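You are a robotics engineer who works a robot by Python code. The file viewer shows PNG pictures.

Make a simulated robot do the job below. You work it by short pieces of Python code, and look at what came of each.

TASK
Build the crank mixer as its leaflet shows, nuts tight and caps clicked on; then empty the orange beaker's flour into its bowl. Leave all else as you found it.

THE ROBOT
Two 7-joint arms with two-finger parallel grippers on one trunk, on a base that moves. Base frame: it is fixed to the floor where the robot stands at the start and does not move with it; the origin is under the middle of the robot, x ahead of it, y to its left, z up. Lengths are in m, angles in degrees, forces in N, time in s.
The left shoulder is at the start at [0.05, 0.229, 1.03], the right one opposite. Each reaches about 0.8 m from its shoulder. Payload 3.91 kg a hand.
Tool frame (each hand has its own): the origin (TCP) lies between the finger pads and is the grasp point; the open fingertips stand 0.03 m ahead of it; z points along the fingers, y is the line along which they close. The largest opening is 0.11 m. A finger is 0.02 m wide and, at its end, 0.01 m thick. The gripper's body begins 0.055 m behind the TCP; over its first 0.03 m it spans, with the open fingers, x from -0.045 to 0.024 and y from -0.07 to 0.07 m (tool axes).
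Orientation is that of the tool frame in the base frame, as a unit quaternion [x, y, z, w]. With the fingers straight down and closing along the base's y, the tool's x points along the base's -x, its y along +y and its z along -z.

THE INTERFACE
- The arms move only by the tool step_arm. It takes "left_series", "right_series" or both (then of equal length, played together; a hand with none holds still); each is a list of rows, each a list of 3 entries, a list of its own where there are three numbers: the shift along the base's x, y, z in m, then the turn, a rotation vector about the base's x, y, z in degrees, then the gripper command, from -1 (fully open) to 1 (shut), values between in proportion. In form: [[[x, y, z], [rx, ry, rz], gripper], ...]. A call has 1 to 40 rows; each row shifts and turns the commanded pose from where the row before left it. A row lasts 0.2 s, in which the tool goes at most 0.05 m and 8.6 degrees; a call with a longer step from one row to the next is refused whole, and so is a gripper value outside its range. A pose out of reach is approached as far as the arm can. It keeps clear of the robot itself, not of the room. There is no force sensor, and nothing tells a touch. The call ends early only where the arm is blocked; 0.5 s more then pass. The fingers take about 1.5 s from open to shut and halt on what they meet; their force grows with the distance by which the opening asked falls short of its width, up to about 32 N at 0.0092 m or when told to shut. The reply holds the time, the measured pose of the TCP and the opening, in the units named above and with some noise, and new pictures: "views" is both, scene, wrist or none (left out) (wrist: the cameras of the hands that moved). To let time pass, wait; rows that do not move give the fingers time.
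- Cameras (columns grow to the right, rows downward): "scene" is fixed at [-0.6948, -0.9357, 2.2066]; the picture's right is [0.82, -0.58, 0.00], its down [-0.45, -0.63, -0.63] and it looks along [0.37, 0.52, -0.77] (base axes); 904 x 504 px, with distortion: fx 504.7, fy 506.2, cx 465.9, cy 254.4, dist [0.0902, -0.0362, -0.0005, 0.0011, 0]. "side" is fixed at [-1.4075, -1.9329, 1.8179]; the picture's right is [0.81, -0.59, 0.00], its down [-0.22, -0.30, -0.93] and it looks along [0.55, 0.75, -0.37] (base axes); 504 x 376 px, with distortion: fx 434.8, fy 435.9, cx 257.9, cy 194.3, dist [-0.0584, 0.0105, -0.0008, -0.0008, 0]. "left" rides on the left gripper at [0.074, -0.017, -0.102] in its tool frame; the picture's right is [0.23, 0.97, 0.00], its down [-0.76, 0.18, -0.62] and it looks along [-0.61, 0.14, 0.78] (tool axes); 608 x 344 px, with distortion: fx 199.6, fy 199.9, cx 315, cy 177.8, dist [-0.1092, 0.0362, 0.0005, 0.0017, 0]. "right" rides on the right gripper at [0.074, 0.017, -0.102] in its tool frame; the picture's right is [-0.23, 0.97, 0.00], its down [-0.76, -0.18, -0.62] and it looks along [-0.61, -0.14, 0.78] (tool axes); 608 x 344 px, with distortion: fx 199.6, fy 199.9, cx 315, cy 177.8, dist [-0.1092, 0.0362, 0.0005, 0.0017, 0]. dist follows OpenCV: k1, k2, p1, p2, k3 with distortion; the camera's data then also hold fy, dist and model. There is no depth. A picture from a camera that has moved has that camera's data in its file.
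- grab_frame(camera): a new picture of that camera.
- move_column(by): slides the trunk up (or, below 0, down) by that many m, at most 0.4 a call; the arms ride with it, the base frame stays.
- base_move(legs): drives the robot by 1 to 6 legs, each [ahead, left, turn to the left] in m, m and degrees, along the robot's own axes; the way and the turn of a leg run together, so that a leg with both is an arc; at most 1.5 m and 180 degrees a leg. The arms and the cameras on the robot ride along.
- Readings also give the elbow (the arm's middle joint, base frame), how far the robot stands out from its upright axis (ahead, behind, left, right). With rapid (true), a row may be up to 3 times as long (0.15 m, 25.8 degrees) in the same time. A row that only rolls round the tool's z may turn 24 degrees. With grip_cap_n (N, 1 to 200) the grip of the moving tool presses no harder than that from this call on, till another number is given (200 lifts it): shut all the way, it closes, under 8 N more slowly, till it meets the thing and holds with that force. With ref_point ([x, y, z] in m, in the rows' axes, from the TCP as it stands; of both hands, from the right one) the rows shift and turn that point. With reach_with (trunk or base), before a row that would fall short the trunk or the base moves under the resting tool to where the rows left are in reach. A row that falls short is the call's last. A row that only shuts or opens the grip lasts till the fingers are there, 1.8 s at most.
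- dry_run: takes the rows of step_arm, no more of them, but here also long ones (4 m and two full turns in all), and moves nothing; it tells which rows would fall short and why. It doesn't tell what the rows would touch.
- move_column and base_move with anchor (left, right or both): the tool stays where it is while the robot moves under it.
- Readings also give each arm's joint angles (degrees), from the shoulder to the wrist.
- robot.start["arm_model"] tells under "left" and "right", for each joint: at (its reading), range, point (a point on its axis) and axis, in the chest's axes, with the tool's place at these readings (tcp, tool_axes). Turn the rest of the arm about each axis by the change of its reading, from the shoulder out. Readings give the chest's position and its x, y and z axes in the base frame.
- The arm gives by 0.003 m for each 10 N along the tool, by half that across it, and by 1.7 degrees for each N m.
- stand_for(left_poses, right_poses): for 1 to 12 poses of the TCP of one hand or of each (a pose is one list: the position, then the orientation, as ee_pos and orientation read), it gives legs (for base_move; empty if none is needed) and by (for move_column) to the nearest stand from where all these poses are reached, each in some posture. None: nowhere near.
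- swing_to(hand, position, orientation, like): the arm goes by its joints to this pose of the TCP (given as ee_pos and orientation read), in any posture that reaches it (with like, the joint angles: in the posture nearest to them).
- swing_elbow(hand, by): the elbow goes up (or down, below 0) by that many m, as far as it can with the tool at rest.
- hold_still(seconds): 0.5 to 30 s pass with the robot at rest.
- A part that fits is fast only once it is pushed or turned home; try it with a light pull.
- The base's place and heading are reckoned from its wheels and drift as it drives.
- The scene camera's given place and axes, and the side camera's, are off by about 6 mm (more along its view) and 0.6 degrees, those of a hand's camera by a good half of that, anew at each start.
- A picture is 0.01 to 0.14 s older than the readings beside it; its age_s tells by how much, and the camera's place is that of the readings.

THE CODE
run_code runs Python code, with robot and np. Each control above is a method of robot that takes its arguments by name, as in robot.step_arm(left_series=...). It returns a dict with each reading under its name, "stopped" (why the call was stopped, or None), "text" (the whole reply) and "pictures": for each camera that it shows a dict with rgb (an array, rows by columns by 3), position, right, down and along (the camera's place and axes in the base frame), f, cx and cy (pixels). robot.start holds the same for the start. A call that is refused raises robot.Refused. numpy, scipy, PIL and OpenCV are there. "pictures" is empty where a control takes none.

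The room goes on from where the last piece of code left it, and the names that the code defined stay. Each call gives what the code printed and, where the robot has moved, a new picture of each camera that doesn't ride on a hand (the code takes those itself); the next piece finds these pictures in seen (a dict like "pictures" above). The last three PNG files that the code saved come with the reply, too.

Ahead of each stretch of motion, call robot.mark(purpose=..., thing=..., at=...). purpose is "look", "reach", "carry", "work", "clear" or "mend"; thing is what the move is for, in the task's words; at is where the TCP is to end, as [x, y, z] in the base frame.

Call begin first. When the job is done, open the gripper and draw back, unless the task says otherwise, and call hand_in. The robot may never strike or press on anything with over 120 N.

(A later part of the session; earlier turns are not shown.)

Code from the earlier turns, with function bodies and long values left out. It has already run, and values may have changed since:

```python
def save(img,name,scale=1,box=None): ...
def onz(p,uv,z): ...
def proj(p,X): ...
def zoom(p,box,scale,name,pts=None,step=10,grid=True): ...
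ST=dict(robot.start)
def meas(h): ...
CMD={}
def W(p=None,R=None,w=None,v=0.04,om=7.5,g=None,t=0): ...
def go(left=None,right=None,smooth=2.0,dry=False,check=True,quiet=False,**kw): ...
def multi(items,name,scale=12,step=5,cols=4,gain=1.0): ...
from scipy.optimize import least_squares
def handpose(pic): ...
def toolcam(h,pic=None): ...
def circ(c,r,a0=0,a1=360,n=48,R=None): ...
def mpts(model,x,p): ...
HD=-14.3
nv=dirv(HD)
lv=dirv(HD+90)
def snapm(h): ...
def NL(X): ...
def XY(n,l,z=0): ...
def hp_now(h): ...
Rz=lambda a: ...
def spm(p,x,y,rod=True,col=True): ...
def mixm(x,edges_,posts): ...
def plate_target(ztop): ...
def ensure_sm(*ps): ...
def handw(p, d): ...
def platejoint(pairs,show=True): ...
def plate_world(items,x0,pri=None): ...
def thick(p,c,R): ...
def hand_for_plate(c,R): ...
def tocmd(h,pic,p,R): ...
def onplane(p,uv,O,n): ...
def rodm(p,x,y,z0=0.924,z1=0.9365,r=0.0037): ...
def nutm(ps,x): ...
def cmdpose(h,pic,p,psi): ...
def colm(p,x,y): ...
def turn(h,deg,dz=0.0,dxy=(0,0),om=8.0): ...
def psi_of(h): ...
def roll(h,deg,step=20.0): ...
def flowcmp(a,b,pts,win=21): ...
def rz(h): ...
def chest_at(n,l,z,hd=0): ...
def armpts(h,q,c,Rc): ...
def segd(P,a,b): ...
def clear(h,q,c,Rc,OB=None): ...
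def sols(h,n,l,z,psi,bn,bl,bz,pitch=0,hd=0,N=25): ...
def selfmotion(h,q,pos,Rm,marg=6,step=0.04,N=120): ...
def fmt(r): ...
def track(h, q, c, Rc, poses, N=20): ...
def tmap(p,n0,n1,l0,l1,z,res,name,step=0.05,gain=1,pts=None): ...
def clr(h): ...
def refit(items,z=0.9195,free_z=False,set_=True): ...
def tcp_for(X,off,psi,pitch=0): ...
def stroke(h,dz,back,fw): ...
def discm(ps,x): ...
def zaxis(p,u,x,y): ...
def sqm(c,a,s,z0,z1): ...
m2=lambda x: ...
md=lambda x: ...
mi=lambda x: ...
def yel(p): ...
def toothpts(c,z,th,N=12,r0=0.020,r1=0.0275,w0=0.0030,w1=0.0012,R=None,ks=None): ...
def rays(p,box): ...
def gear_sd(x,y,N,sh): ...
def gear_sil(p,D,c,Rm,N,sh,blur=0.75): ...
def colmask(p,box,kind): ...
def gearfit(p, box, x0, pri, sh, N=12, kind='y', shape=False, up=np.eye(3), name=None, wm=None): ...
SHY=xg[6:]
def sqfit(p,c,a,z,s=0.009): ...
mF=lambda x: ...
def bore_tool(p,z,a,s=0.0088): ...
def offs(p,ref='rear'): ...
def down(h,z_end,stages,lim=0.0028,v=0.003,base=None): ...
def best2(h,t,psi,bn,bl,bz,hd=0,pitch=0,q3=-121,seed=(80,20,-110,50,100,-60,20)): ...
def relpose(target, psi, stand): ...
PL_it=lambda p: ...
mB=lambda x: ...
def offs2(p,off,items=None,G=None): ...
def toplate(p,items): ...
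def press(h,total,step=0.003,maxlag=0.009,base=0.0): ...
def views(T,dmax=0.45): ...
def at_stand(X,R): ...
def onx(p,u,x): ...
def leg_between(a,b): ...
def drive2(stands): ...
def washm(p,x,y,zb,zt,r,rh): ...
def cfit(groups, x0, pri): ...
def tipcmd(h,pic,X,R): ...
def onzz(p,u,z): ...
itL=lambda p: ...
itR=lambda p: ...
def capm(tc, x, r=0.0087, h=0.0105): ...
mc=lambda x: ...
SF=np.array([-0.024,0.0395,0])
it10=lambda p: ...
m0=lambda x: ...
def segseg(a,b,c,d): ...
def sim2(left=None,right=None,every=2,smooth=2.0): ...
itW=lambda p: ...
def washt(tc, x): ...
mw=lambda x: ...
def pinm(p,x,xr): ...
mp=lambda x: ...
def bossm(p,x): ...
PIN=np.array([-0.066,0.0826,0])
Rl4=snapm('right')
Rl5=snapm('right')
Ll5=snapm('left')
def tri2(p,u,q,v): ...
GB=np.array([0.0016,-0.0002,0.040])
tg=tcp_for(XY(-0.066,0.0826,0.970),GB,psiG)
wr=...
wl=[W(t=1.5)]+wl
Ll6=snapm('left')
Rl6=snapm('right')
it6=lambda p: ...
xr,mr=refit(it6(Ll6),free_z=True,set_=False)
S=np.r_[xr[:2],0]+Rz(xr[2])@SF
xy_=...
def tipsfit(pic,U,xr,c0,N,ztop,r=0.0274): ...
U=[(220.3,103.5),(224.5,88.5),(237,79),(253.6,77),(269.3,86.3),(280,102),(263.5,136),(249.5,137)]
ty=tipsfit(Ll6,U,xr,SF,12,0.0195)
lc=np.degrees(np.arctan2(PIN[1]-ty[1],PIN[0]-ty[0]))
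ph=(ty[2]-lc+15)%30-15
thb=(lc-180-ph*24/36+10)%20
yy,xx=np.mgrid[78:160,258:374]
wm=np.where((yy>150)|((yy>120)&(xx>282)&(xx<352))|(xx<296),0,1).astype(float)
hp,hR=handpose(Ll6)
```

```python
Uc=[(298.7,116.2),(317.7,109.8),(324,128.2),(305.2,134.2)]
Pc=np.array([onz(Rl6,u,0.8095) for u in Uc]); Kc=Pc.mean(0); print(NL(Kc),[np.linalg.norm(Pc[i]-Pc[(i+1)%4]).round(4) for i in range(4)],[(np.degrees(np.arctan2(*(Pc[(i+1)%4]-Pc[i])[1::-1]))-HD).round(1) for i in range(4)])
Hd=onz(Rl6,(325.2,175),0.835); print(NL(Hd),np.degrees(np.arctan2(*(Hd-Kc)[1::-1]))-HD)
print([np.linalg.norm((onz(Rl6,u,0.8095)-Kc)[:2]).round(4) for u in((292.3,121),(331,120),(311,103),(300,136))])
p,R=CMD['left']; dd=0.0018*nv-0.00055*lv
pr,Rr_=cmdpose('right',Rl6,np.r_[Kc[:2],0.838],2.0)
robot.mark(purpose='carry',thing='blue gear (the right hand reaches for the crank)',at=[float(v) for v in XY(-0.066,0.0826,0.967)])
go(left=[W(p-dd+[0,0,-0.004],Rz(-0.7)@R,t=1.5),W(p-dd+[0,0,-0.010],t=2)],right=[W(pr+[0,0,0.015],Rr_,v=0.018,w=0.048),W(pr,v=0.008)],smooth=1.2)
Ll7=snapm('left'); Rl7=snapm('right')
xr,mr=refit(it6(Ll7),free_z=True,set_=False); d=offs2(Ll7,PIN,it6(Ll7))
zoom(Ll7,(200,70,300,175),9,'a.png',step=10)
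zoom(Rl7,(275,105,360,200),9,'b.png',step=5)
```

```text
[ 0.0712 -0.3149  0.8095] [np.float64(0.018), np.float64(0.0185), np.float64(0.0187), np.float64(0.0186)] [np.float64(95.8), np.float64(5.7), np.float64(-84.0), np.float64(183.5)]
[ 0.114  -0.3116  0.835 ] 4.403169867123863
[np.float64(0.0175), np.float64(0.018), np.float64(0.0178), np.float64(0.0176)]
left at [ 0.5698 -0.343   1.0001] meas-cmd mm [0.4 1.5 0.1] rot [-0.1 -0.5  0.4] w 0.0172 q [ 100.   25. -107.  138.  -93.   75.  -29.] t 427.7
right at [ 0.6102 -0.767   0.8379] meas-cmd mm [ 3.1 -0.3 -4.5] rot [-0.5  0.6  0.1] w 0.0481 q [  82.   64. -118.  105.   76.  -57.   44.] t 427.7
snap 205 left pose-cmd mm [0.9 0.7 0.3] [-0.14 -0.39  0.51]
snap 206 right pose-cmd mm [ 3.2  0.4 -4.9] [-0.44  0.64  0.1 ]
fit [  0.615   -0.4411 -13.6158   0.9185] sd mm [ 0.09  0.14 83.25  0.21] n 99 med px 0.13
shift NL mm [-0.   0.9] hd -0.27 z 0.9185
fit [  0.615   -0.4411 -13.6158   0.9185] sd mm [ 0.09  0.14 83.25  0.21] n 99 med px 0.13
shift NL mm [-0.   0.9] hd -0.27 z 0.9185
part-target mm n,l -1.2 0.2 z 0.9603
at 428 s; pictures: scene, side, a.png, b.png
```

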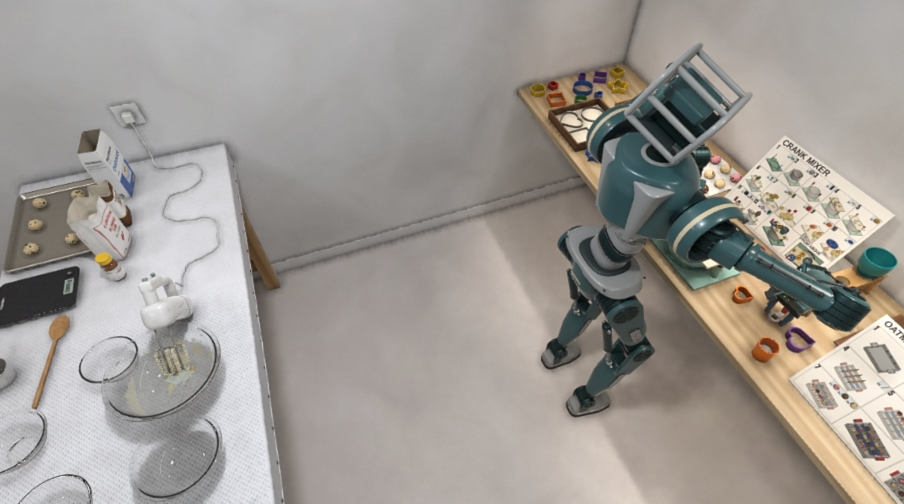

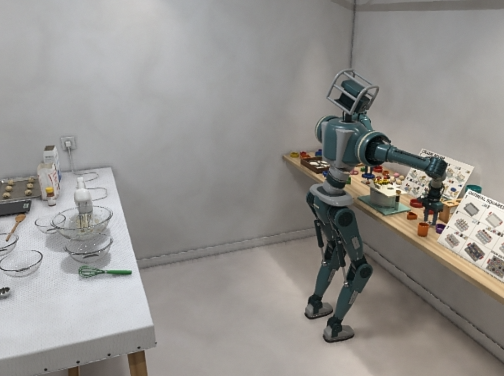

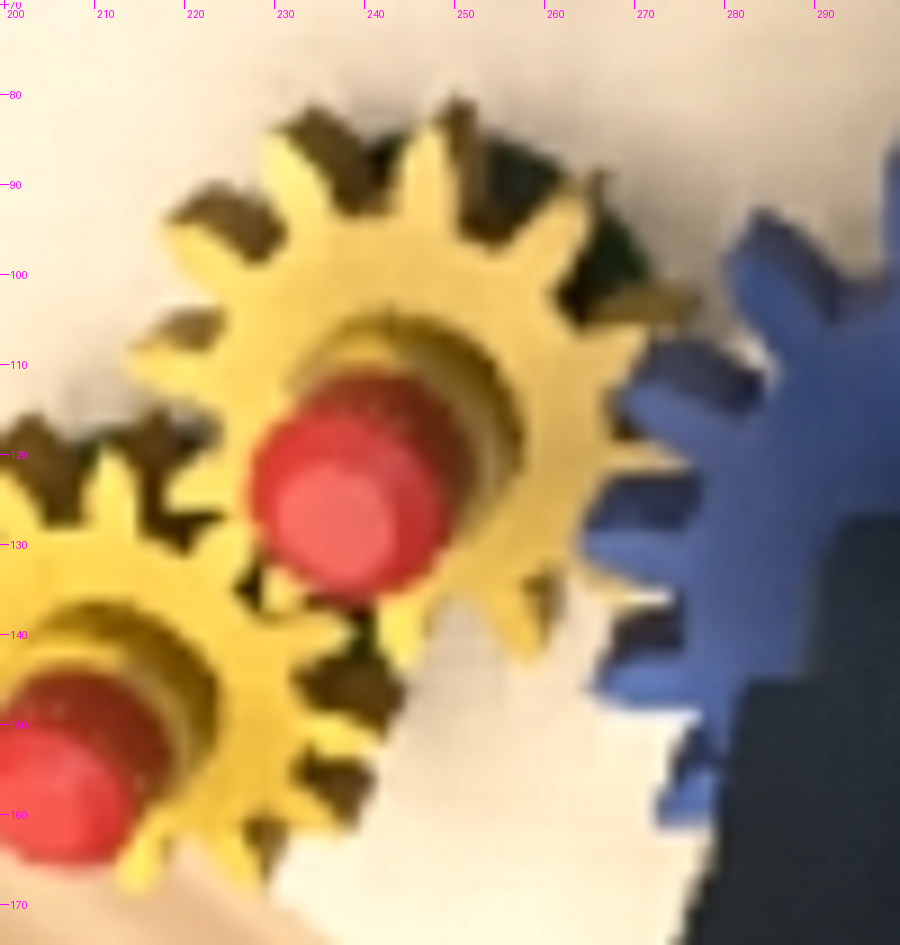

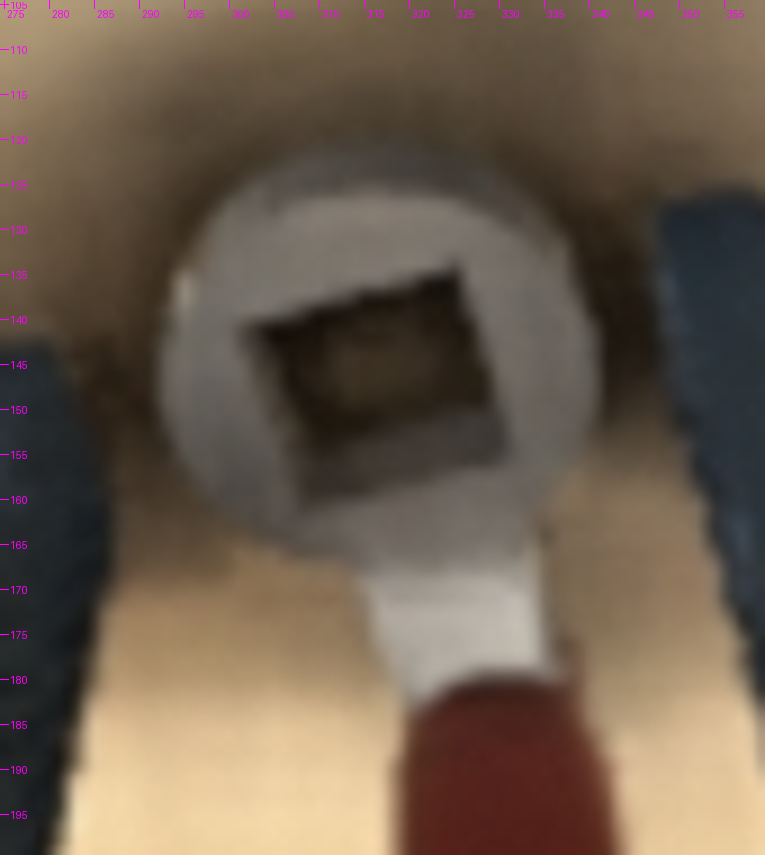

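```python
U=[(213.5,109.3),(217.7,94.3),(230,84.3),(247.2,82.8),(263.7,91.8),(258.5,143.3),(244,144)]
ty=tipsfit(Ll7,U,xr,SF,12,0.0195)
hp,hR=handpose(Ll7); print('hand psi in plate frame',np.degrees(np.arctan2(-hR[1,0],-hR[0,0]))-xr[2])
Uc=[(300.5,140.5),(325.8,133.6),(331.7,155.5),(308,161.5)]
Pc=np.array([onz(Rl7,u,0.8095) for u in Uc]); Kc=Pc.mean(0); hp,hR=handpose(Rl7); print(NL(Kc),hR.T@(Kc-hp),[np.linalg.norm(Pc[i]-Pc[(i+1)%4]).round(4) for i in range(4)],[(np.degrees(np.arctan2(*(Pc[(i+1)%4]-Pc[i])[1::-1]))-HD).round(1) for i in range(4)])
pr,Rr_=cmdpose('right',Rl7,np.r_[Kc[:2],0.8335],4.0)
p,R=CMD['left']; dd=np.r_[d[:2],0]
go(left=[W(p-0.9*dd+[0,0,-0.001],t=1.2),W(p-0.9*dd+[0,0,-0.007],t=2)],right=[W(pr,Rr_,t=3)],smooth=0.8)
Ll8=snapm('left'); Rl8=snapm('right'); d=offs2(Ll8,PIN,it6(Ll8))
multi([(Ll8,(255,78,375,190)),(Rl8,(260,95,380,207))],'a.png',scale=6,step=10,gain=1.3)
```

```text
centre [-0.0232  0.0392] theta 7.41 r 0.0279 res mm 0.49
hand psi in plate frame 38.78181438597781
[ 0.0714 -0.3162  0.8095] [-0.001   0.0005  0.028 ] [np.float64(0.019), np.float64(0.019), np.float64(0.0191), np.float64(0.019)] [np.float64(95.8), np.float64(4.7), np.float64(-84.1), np.float64(184.6)]
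left at [ 0.5705 -0.3442  0.9945] meas-cmd mm [0.1 0.7 1.5] rot [-0.3 -0.2  0.4] w 0.0172 q [ 100.   25. -108.  138.  -95.   74.  -29.] t 428.8
right at [ 0.6122 -0.7649  0.8353] meas-cmd mm [ 4.1  1.6 -3.1] rot [-0.7  0.3  0.2] w 0.0481 q [  82.   64. -118.  105.   75.  -57.   42.] t 428.8
snap 207 left pose-cmd mm [0.8 0.5 1.8] [-0.26 -0.15  0.48]
snap 208 right pose-cmd mm [ 3.9  1.7 -3.8] [-0.72  0.35  0.14]
fit [  0.6143  -0.441  -13.6455   0.9193] sd mm [  0.09   0.16 112.33   0.26] n 92 med px 0.12
shift NL mm [-0.7  0.8] hd -0.3 z 0.9193
part-target mm n,l 0.3 -0.2 z 0.9548
at 429 s; pictures: scene, side, a.png
```

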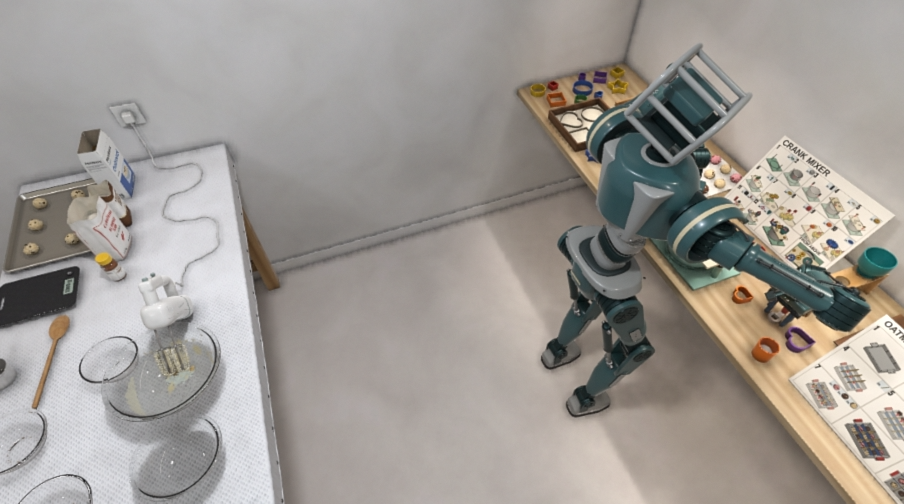

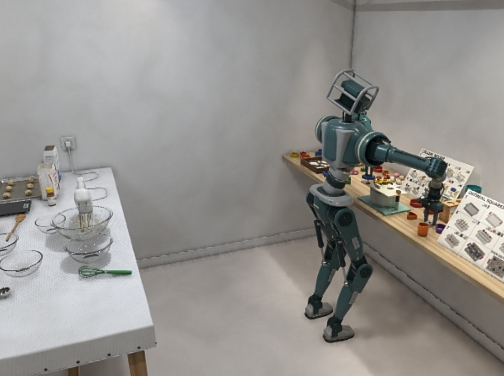

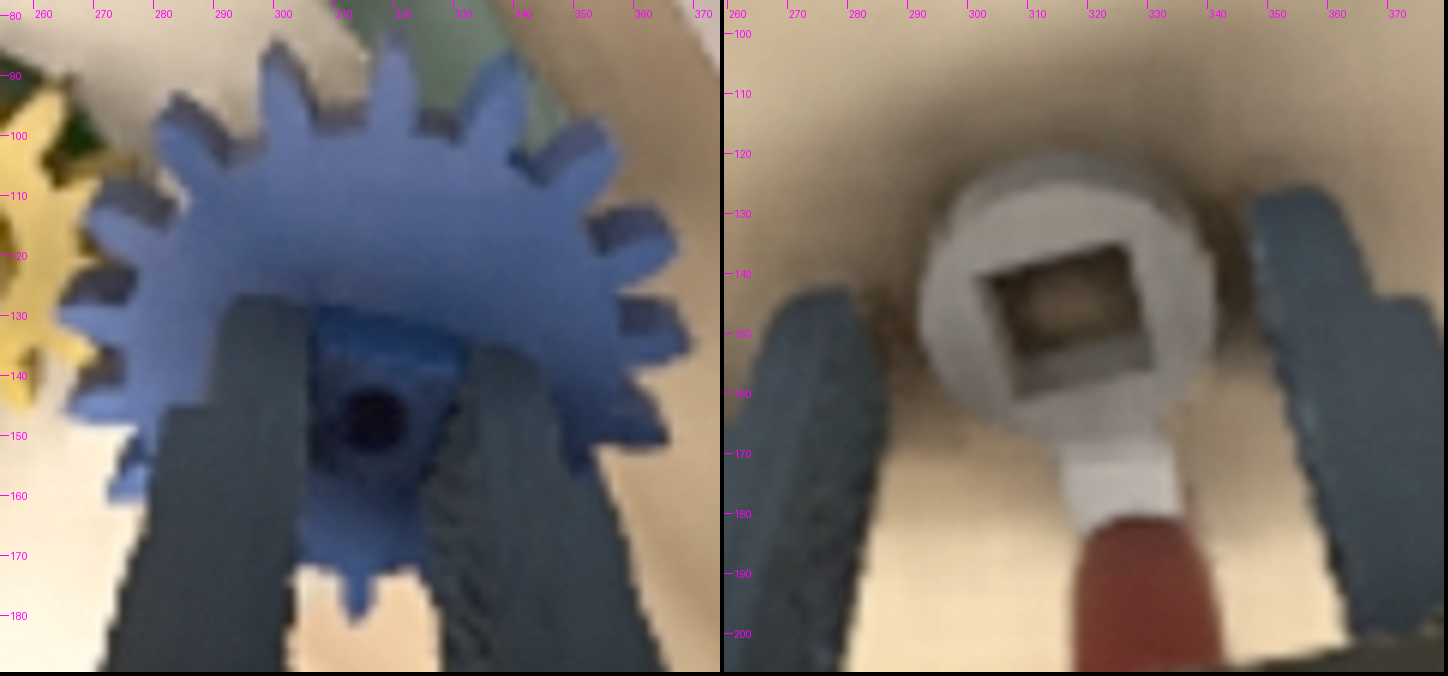

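```python
p,R=CMD['left']; pr,_=CMD['right']
go(left=[W(p+[0,0,-0.007],v=0.003)],right=[W(pr+[0,0,-0.0012],t=2)],smooth=0.8)
e=meas('left')[0][2]-CMD['left'][0][2]
if e<0.003: go(left=[W(p+[0,0,-0.0145],v=0.003)],smooth=0.8)
Ll9=snapm('left'); Rl9=snapm('right'); d=offs2(Ll9,PIN,it6(Ll9))
multi([(Ll9,(205,78,375,190))],'a.png',scale=8,step=10,gain=1.3)
```

```text
left at [ 0.5714 -0.3444  0.9939] meas-cmd mm [1.  0.5 7.9] rot [-0.2 -0.3  0.4] w 0.0172 q [  99.   25. -108.  137.  -95.   74.  -29.] t 429.8
right at [ 0.6102 -0.7656  0.8334] meas-cmd mm [ 2.1  0.9 -3.8] rot [-0.7  0.3  0.2] w 0.0481 q [  81.   64. -118.  104.   75.  -57.   42.] t 429.8
snap 209 left pose-cmd mm [ 1.2 -0.3  7.6] [-0.09 -0.25  0.42]
snap 210 right pose-cmd mm [ 2.2  1.1 -4.2] [-0.68  0.33  0.11]
fit [  0.6146  -0.4416 -13.5187   0.9195] sd mm [  0.09   0.17 125.2    0.28] n 91 med px 0.13
shift NL mm [-0.2  0.3] hd -0.17 z 0.9195
part-target mm n,l 0.6 -0.1 z 0.9536
at 430 s; pictures: scene, side, a.png
```

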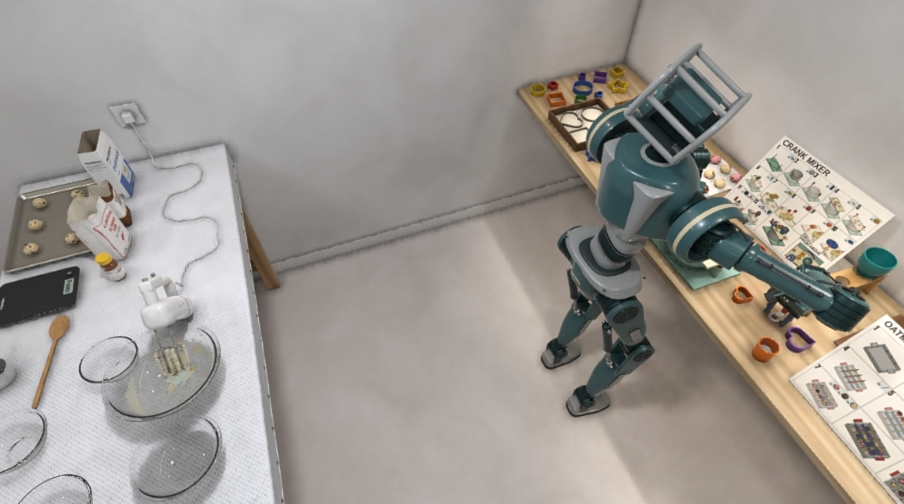

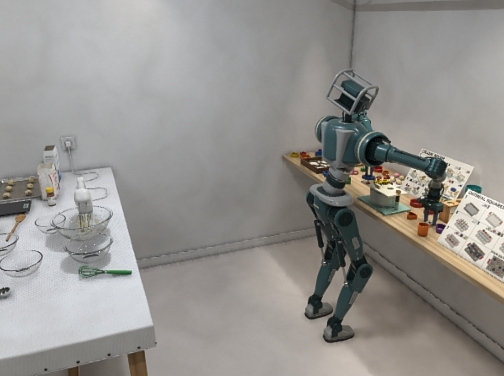

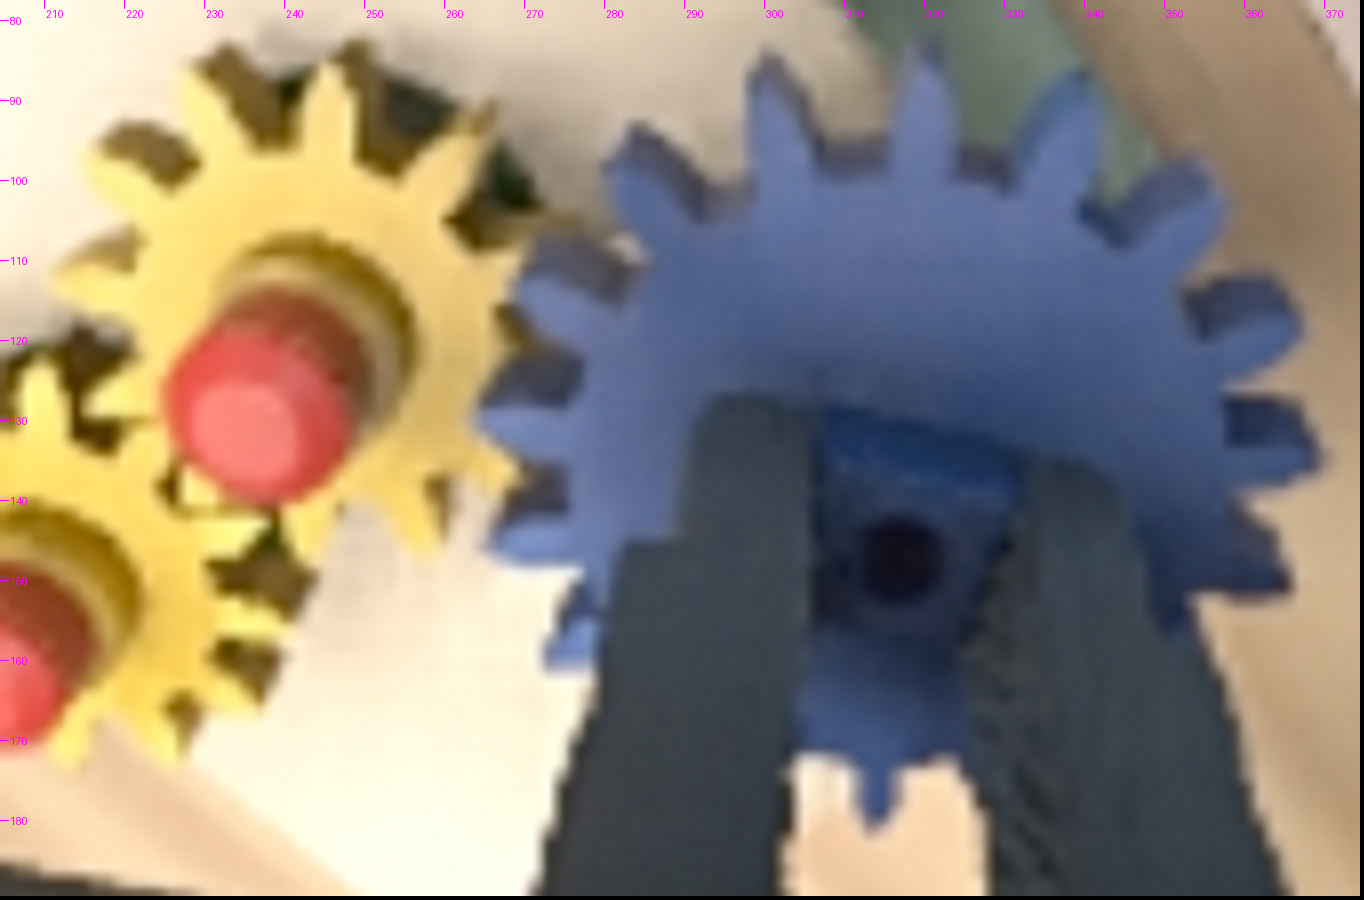

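```python
ims=[]
for pic in (Rl4,Rl5):
    xr_,_=refit(itW(pic),free_z=True,set_=False); P=np.r_[xr_[:2],0]+Rz(xr_[2])@PIN
    pts=[]
    for h_,r_ in((0.0075,0.0038),(0.029,0.0038),(0.034,0.0038),(0.0383,0.0026)):
        pts.append(proj(pic,circ([P[0],P[1],xr_[3]+h_],r_,n=20)))
    ims.append((pic,(298,135,336,182),np.vstack(pts))); ims.append((pic,(298,135,336,182)))
multi(ims,'a.png',scale=10,step=5,gain=1.6)
```

```text
fit [  0.6147  -0.4411 -13.8104   0.9183] sd mm [ 0.09  0.09 61.09  0.09] n 92 med px 0.12
shift NL mm [-0.3  0.8] hd -0.46 z 0.9183
fit [  0.6152  -0.4413 -13.8638   0.9193] sd mm [ 0.08  0.09 57.67  0.09] n 89 med px 0.13
shift NL mm [0.2 0.7] hd -0.52 z 0.9193
at 430 s; pictures: a.png
```

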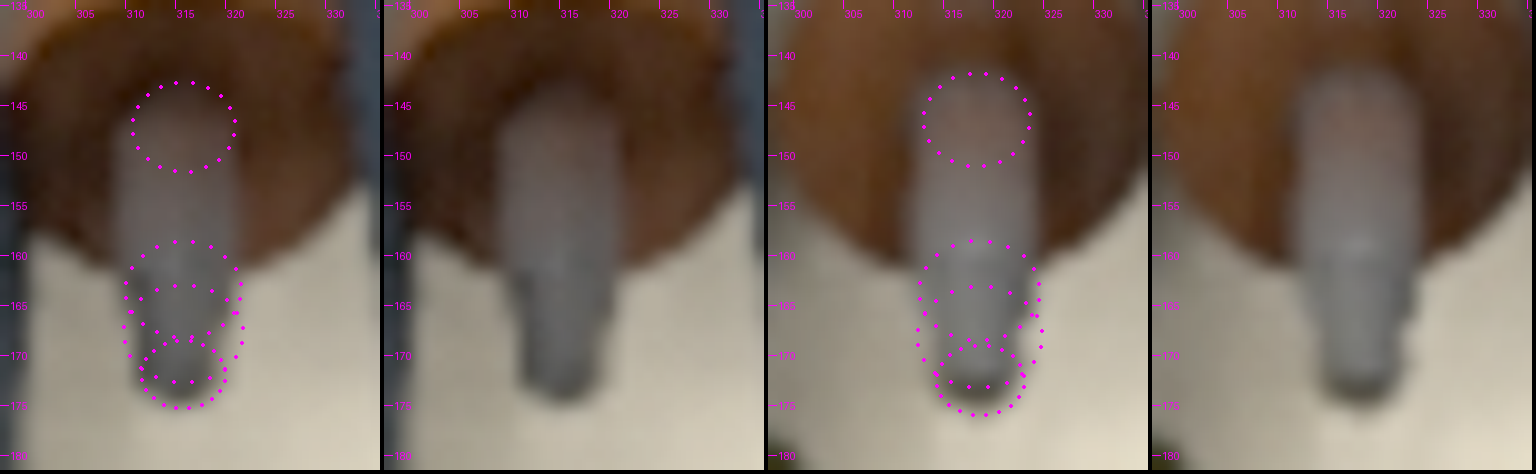

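```python
tcl=toolcam('left',Ll9)
for z in(0.021,0.023,0.025): print(z,onz(tcl,(316.4,147.3),z).round(4))
xr,mr=refit(it6(Ll9),free_z=True,set_=False)
TP=lambda X:Rz(-xr[2])@(np.array(X)-np.r_[xr[:2],xr[3]])
FP=lambda X:Rz(xr[2])@np.array(X)+np.r_[xr[:2],xr[3]]
for z in(0.041,0.0425,0.044): print('front cap top',z,TP(onz(Ll9,(235.3,131.3),xr[3]+z)).round(4))
hp,hR=handpose(Ll9); print('gear bottom',TP(hp+hR@GB).round(4))
pts=np.vstack([mpts(mr,xr,Ll9)]+[proj(Ll9,circ(FP([sx*0.024,0.0395,z]),r_,n=24)) for sx in(1,-1) for z,r_ in((0.0283,0.0105),(0.0425,0.0058))])
zoom(Ll9,(30,0,380,200),4,'a.png',pts,step=20)
print(ST['text'] if 'text' in ST else list(ST))
```

```text
0.021 [ 0.0013 -0.0004  0.021 ]
0.023 [ 0.0002 -0.0001  0.023 ]
0.025 [-0.0009  0.0002  0.025 ]
fit [  0.6146  -0.4416 -13.5187   0.9195] sd mm [  0.09   0.17 125.2    0.28] n 91 med px 0.13
shift NL mm [-0.2  0.3] hd -0.17 z 0.9195
front cap top 0.041 [-0.0221  0.0392  0.041 ]
front cap top 0.0425 [-0.023   0.0391  0.0425]
front cap top 0.044 [-0.024   0.0389  0.044 ]
gear bottom [-0.0654  0.0825  0.034 ]
t: 429.8
left_ee_pos: [0.5714, -0.3444, 0.9939]
left_orientation: [-0.217, 0.976, -0.002, 0.002]
left_grip_width: 0.0172
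left_joint angles: [99.4, 24.9, -108.2, 137.3, -94.9, 74.2, -29.4]
left_elbow: [0.7205, -0.0985, 1.2661]
right_ee_pos: [0.6102, -0.7656, 0.8334]
right_orientation: [0.081, 0.997, -0.002, 0.003]
right_grip_width: 0.0481
right_joint angles: [81.3, 63.5, -118.1, 104.5, 74.8, -56.6, 42.3]
right_elbow: [0.3904, -0.8825, 1.1925]
left joints allow a turn about the tool's z of: [140.0, -200.0]
right joints allow a turn about the tool's z of: [130.0, -210.0]
trunk travel left (down, up): [-0.446, 0.057]
robot x, y, heading: [0.3145, -0.3502, -13.6]
stands out: [0.435, 0.295, 0.409, 0.568]
chest position: [0.313, -0.3495, 1.2251]
chest axes: [[0.9714, -0.2373, 0.0009], [0.2373, 0.9714, 0.0], [-0.0009, 0.0002, 1.0]]
at 430 s; pictures: a.png
```

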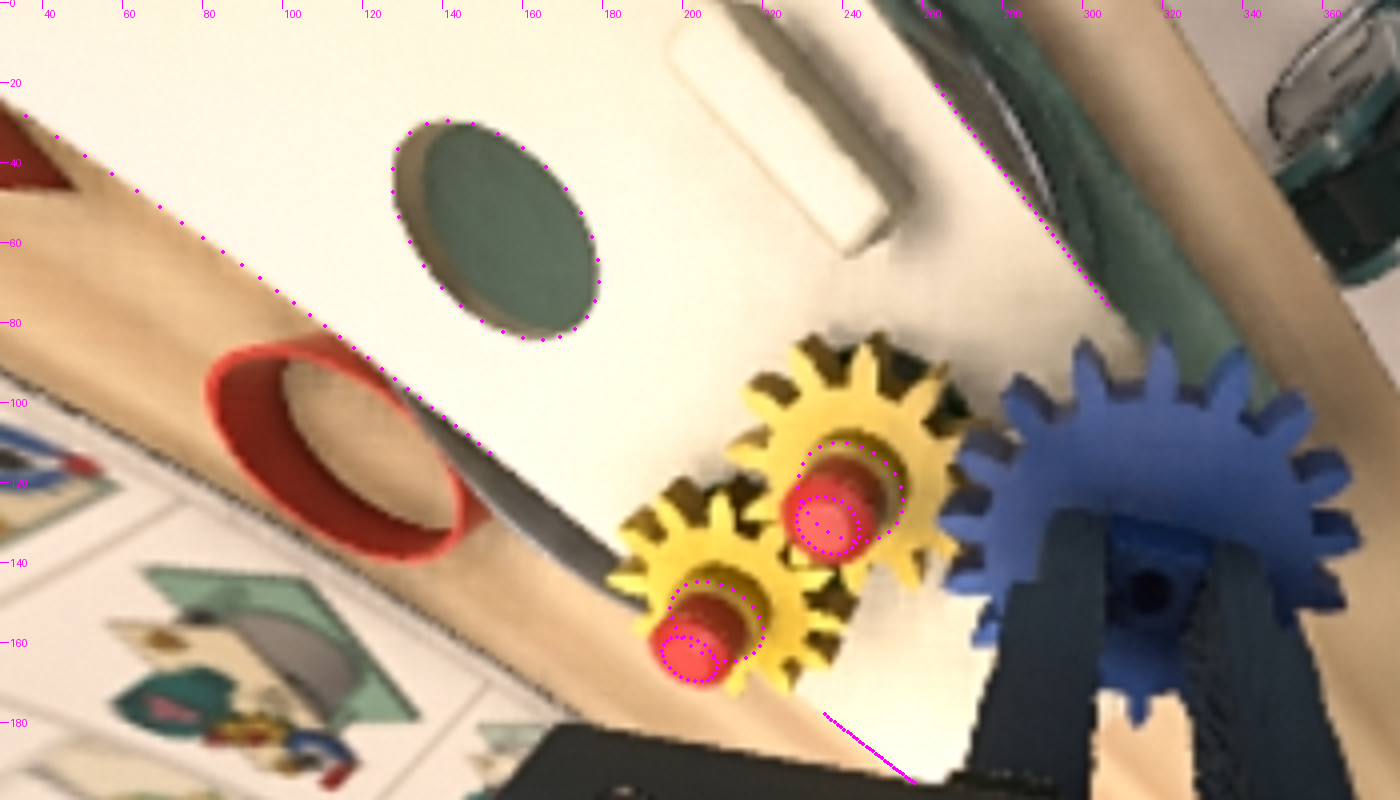

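```python
GB=np.array([0.001,-0.0002,0.0404]); GO=GB
p,R=CMD['left']; sh=-0.0009*nv-0.0007*lv
robot.mark(purpose='mend',thing='blue gear',at=[float(v) for v in XY(-0.066,0.0826,0.967)])
go(left=[W(p+[0,0,0.0075],t=1.5),W(p+sh+[0,0,0.0075],t=1),W(p+sh+[0,0,0.003],t=2)],smooth=0.6)
Ll10=snapm('left'); d=offs2(Ll10,PIN,it6(Ll10))
```

```text
left at [ 0.5708 -0.3444  0.9937] meas-cmd mm [1.5 1.  4.7] rot [-0.3 -0.7  0.5] w 0.0172 q [  99.   24. -108.  138.  -95.   74.  -29.] t 431.3
snap 211 left pose-cmd mm [2.  0.1 4. ] [-0.32 -0.67  0.53]
fit [  0.6147  -0.4405 -13.5809   0.9194] sd mm [  0.09   0.17 122.05   0.27] n 91 med px 0.12
shift NL mm [-0.4  1.4] hd -0.23 z 0.9194
part-target mm n,l 1.3 -1.2 z 0.9526
at 431 s; pictures: scene, side
```

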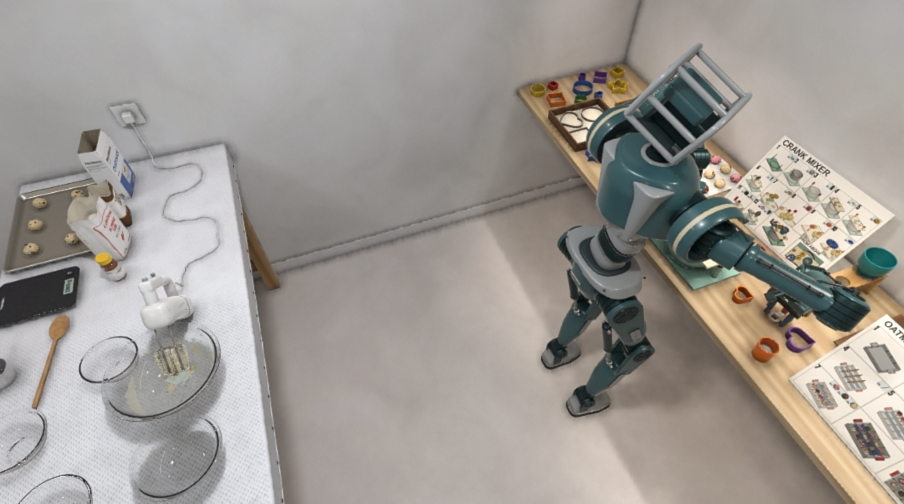

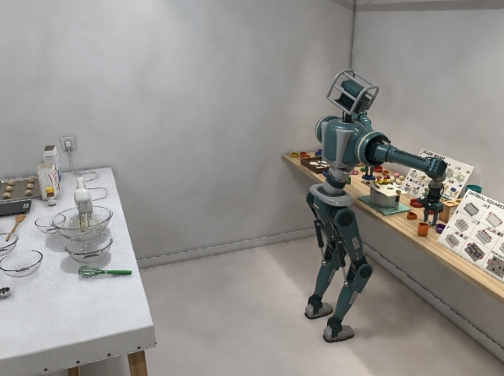

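```python
p,R=CMD['left']; sh=-0.0016*nv+0.0008*lv
go(left=[W(p+[0,0,0.0055],t=1.5),W(p+sh+[0,0,0.0055],t=1.5)],smooth=0.6)
Ll11=snapm('left'); d=offs2(Ll11,PIN,it6(Ll11))
```

```text
left at [ 0.5688 -0.3439  0.9976] meas-cmd mm [0.8 0.3 3.1] rot [-0.3 -0.4  0.4] w 0.0172 q [ 100.   25. -108.  138.  -95.   75.  -29.] t 432.4
snap 212 left pose-cmd mm [ 0.9 -0.2  1.7] [-0.32 -0.38  0.48]
fit [  0.6137  -0.4415 -13.6045   0.9192] sd mm [  0.09   0.16 108.83   0.25] n 93 med px 0.13
shift NL mm [-1.1  0.1] hd -0.26 z 0.9192
part-target mm n,l -0.8 0.3 z 0.9558
at 432 s; pictures: scene, side
```

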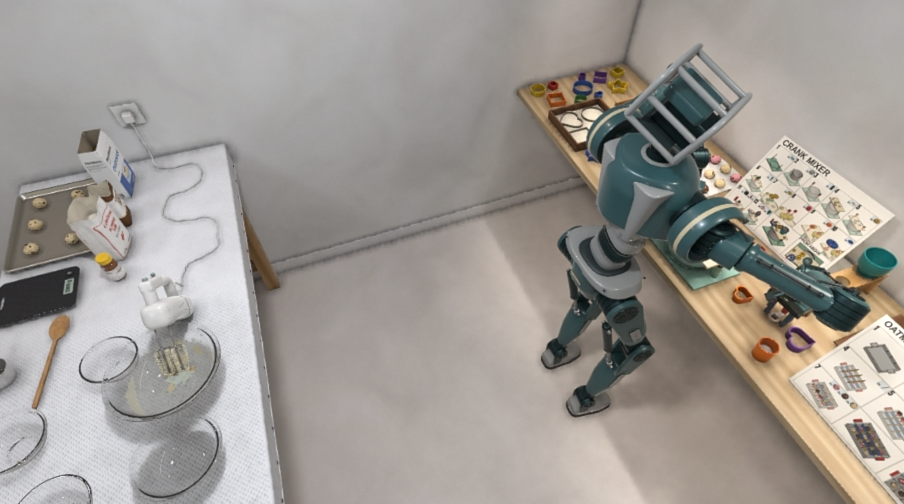

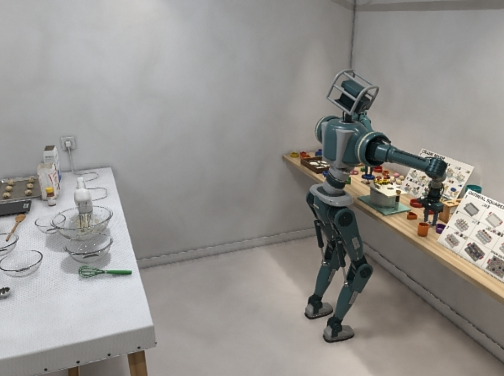

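```python
p,R=CMD['left']
go(left=[W(p+[0,0,-0.006],t=2.5)],smooth=0.6)
Ll12=snapm('left'); d=offs2(Ll12,PIN,it6(Ll12))
```

```text
left at [ 0.5701 -0.3437  0.9933] meas-cmd mm [2.1 0.5 4.8] rot [-0.4 -0.7  0.4] w 0.0172 q [  99.   25. -108.  138.  -96.   74.  -28.] t 433.4
snap 213 left pose-cmd mm [1.8 0.2 5. ] [-0.46 -0.62  0.44]
fit [  0.615   -0.4412 -13.7622   0.9198] sd mm [  0.1    0.18 129.58   0.29] n 90 med px 0.11
shift NL mm [0.  0.7] hd -0.41 z 0.9198
part-target mm n,l -1.2 0.0 z 0.9531
at 433 s; pictures: scene, side
```

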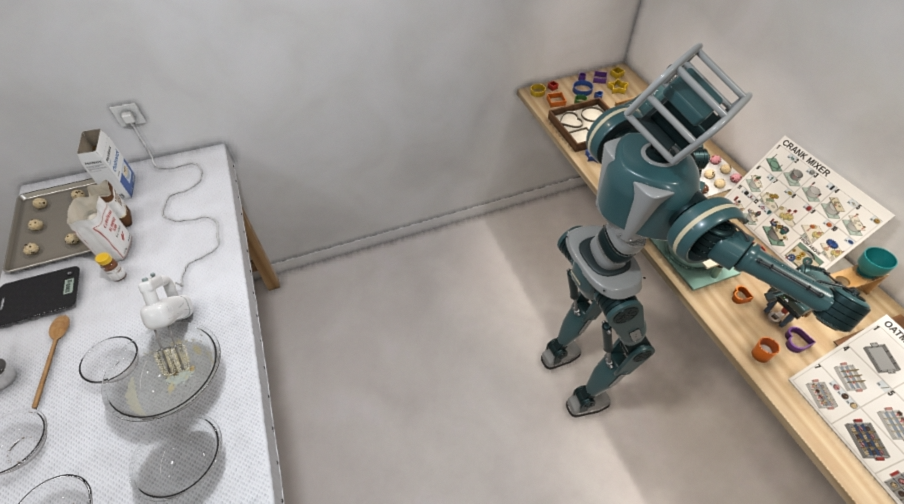

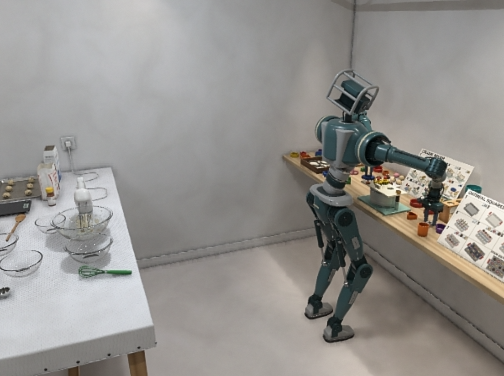

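```python
p,R=CMD['left']; u_=1.25*nv-0.55*lv; u_/=np.linalg.norm(u_)
go(left=[W(p+0.0006*u_+[0,0,0.0007],t=1),W(p+0.003*u_+[0,0,0.0007],t=5)],smooth=0.6)
Ll13=snapm('left'); d=offs2(Ll13,PIN,it6(Ll13))
```

```text
left at [ 0.5704 -0.3449  0.9891] meas-cmd mm [ 0.   1.2 -0.1] rot [-0.   0.2  0.3] w 0.0172 q [  99.   25. -108.  137.  -95.   74.  -30.] t 435.3
snap 214 left pose-cmd mm [1.  0.5 0.2] [-0.05  0.2   0.35]
fit [  0.6149  -0.4411 -13.4899   0.9186] sd mm [  0.1    0.2  158.76   0.34] n 88 med px 0.12
shift NL mm [-0.1  0.9] hd -0.14 z 0.9186
part-target mm n,l 0.6 -0.7 z 0.949
at 435 s; pictures: scene, side
```

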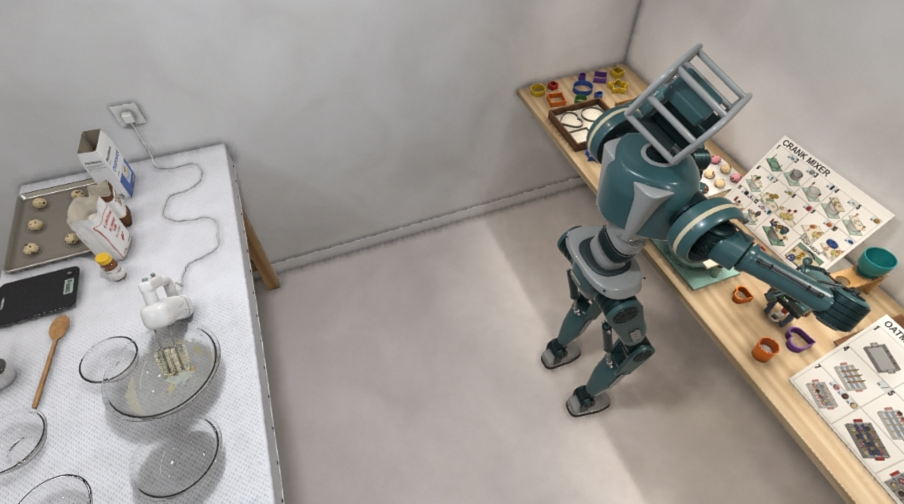

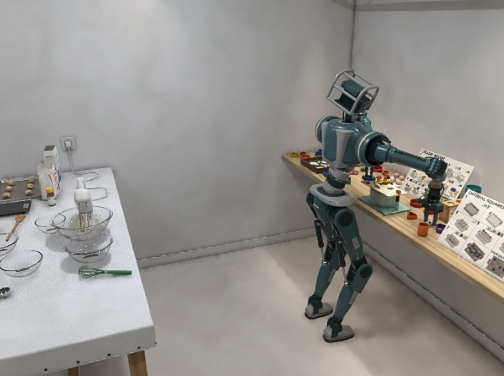

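```python
p,R=CMD['left']
robot.mark(purpose='carry',thing='blue gear',at=[float(v) for v in XY(-0.066,0.0826,0.967)])
go(left=[W(p-0.0006*u_+[0,0,-0.007],t=2.5)],smooth=0.8)
Ll14=snapm('left'); d=offs2(Ll14,PIN,it6(Ll14))
multi([(Ll14,(195,78,375,190))],'a.png',scale=8,step=10,gain=1.3)
```

```text
left at [ 0.5701 -0.3436  0.9822] meas-cmd mm [0.2 2.1 0. ] rot [-0.1 -0.2  0.3] w 0.0172 q [  98.   24. -109.  137.  -97.   74.  -29.] t 436.5
snap 215 left pose-cmd mm [1.  0.9 0.2] [-0.08 -0.16  0.38]
fit [  0.6148  -0.4406 -13.5361   0.9183] sd mm [  0.1    0.2  161.87   0.33] n 87 med px 0.13
shift NL mm [-0.3  1.3] hd -0.19 z 0.9183
part-target mm n,l 0.3 -0.5 z 0.942
at 437 s; pictures: scene, side, a.png
```

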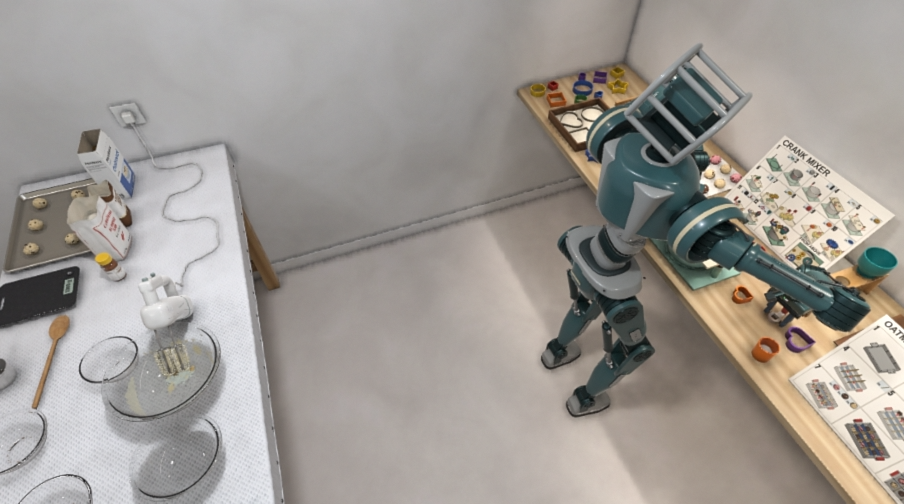

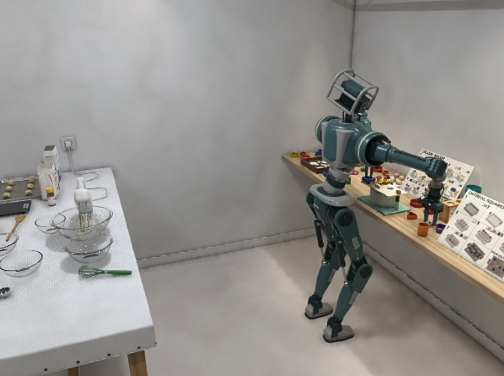

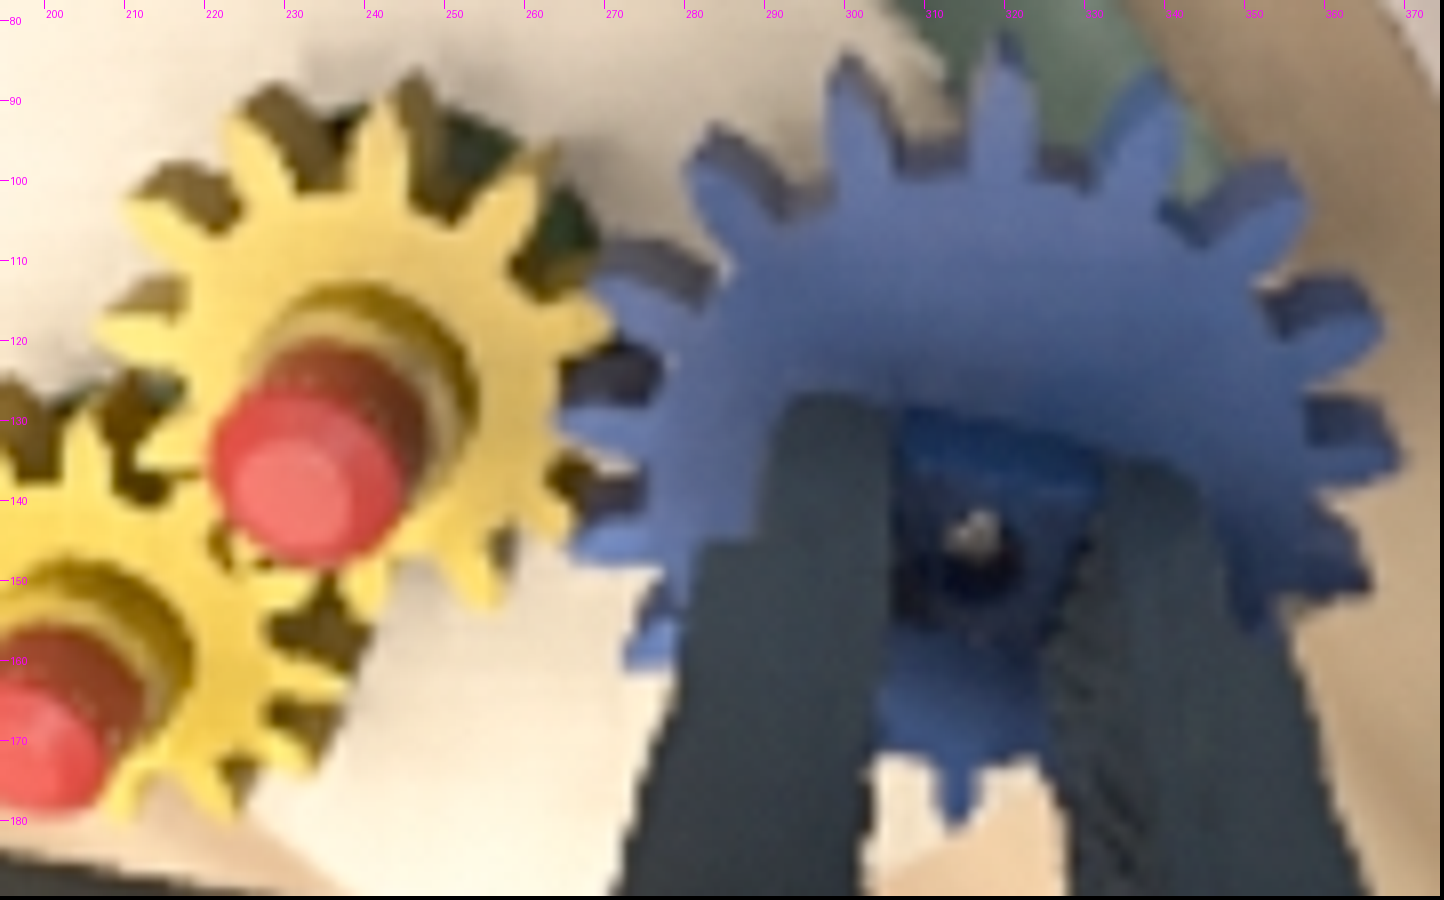

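```python
xr,mr=refit(it6(Ll14),free_z=True,set_=False)
ty=tipsfit(Ll14,[(205.8,118.3),(210,102.8),(223.2,91.7),(241.8,89.8),(260.3,99),(255.5,153),(239.8,154)],xr,SF,12,0.0195)
hp,hR=handpose(Ll14); ps=np.degrees(np.arctan2(-hR[1,0],-hR[0,0]))-xr[2]
G_=Rz(-xr[2])@(hp+hR@GB-np.r_[xr[:2],0])
lc=np.degrees(np.arctan2(G_[1]-ty[1],G_[0]-ty[0])); ph=(ty[2]-lc+15)%30-15
need=((lc-180-ph*24/36+10)-9.83)%20+20; print('psi',ps,'need',need)
if abs(need-ps)<1.5:
    p,R=CMD['left']; go(left=[W(p+[0,0,-0.0015],Rz(need-ps)@R,t=1),W(p+[0,0,-0.006],t=2)],smooth=0.6)
    e=meas('left')[0][2]-CMD['left'][0][2]
    if e<0.0025: ok=down('left',CMD['left'][0][2]-0.010,[0.006,0.004],base=0.0005,v=0.003,lim=0.002)
Ll15=snapm('left'); d=offs2(Ll15,PIN,it6(Ll15))
multi([(Ll15,(185,78,375,190))],'a.png',scale=7.5,step=10,gain=1.3)
```

```text
fit [  0.6148  -0.4406 -13.5361   0.9183] sd mm [  0.1    0.2  161.87   0.33] n 87 med px 0.13
shift NL mm [-0.3  1.3] hd -0.19 z 0.9183
centre [-0.0231  0.0389] theta 7.84 r 0.0276 res mm 0.49
psi 38.563436621977985 need 39.30427108784936
left at [ 0.5702 -0.3447  0.9756] meas-cmd mm [ 0.3  1.  -0.6] rot [-0.1 -0.   0.1] w 0.0172 q [  97.   24. -110.  137.  -98.   74.  -28.] t 437.5
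left at [ 0.5717 -0.3445  0.9699] meas-cmd mm [ 1.8  1.2 -0.3] rot [ 0.2 -0.2  0.1] w 0.0172 q [  96.   24. -111.  136. -100.   73.  -28.] t 438.4
left at [ 0.5717 -0.3444  0.9694] meas-cmd mm [1.8 1.3 3.2] rot [-0.2 -0.2  0.1] w 0.0172 q [  96.   24. -111.  136. -100.   73.  -28.] t 439.1
contact, lag mm 2.7
snap 216 left pose-cmd mm [1.6 0.2 2.8] [-0.17 -0.16  0.17]
fit [  0.6155  -0.4411 -13.4027   0.9177] sd mm [  0.09   0.19 168.69   0.29] n 83 med px 0.12
shift NL mm [0.4 0.9] hd -0.05 z 0.9177
part-target mm n,l 0.5 -0.6 z 0.9286
at 439 s; pictures: scene, side, a.png
```

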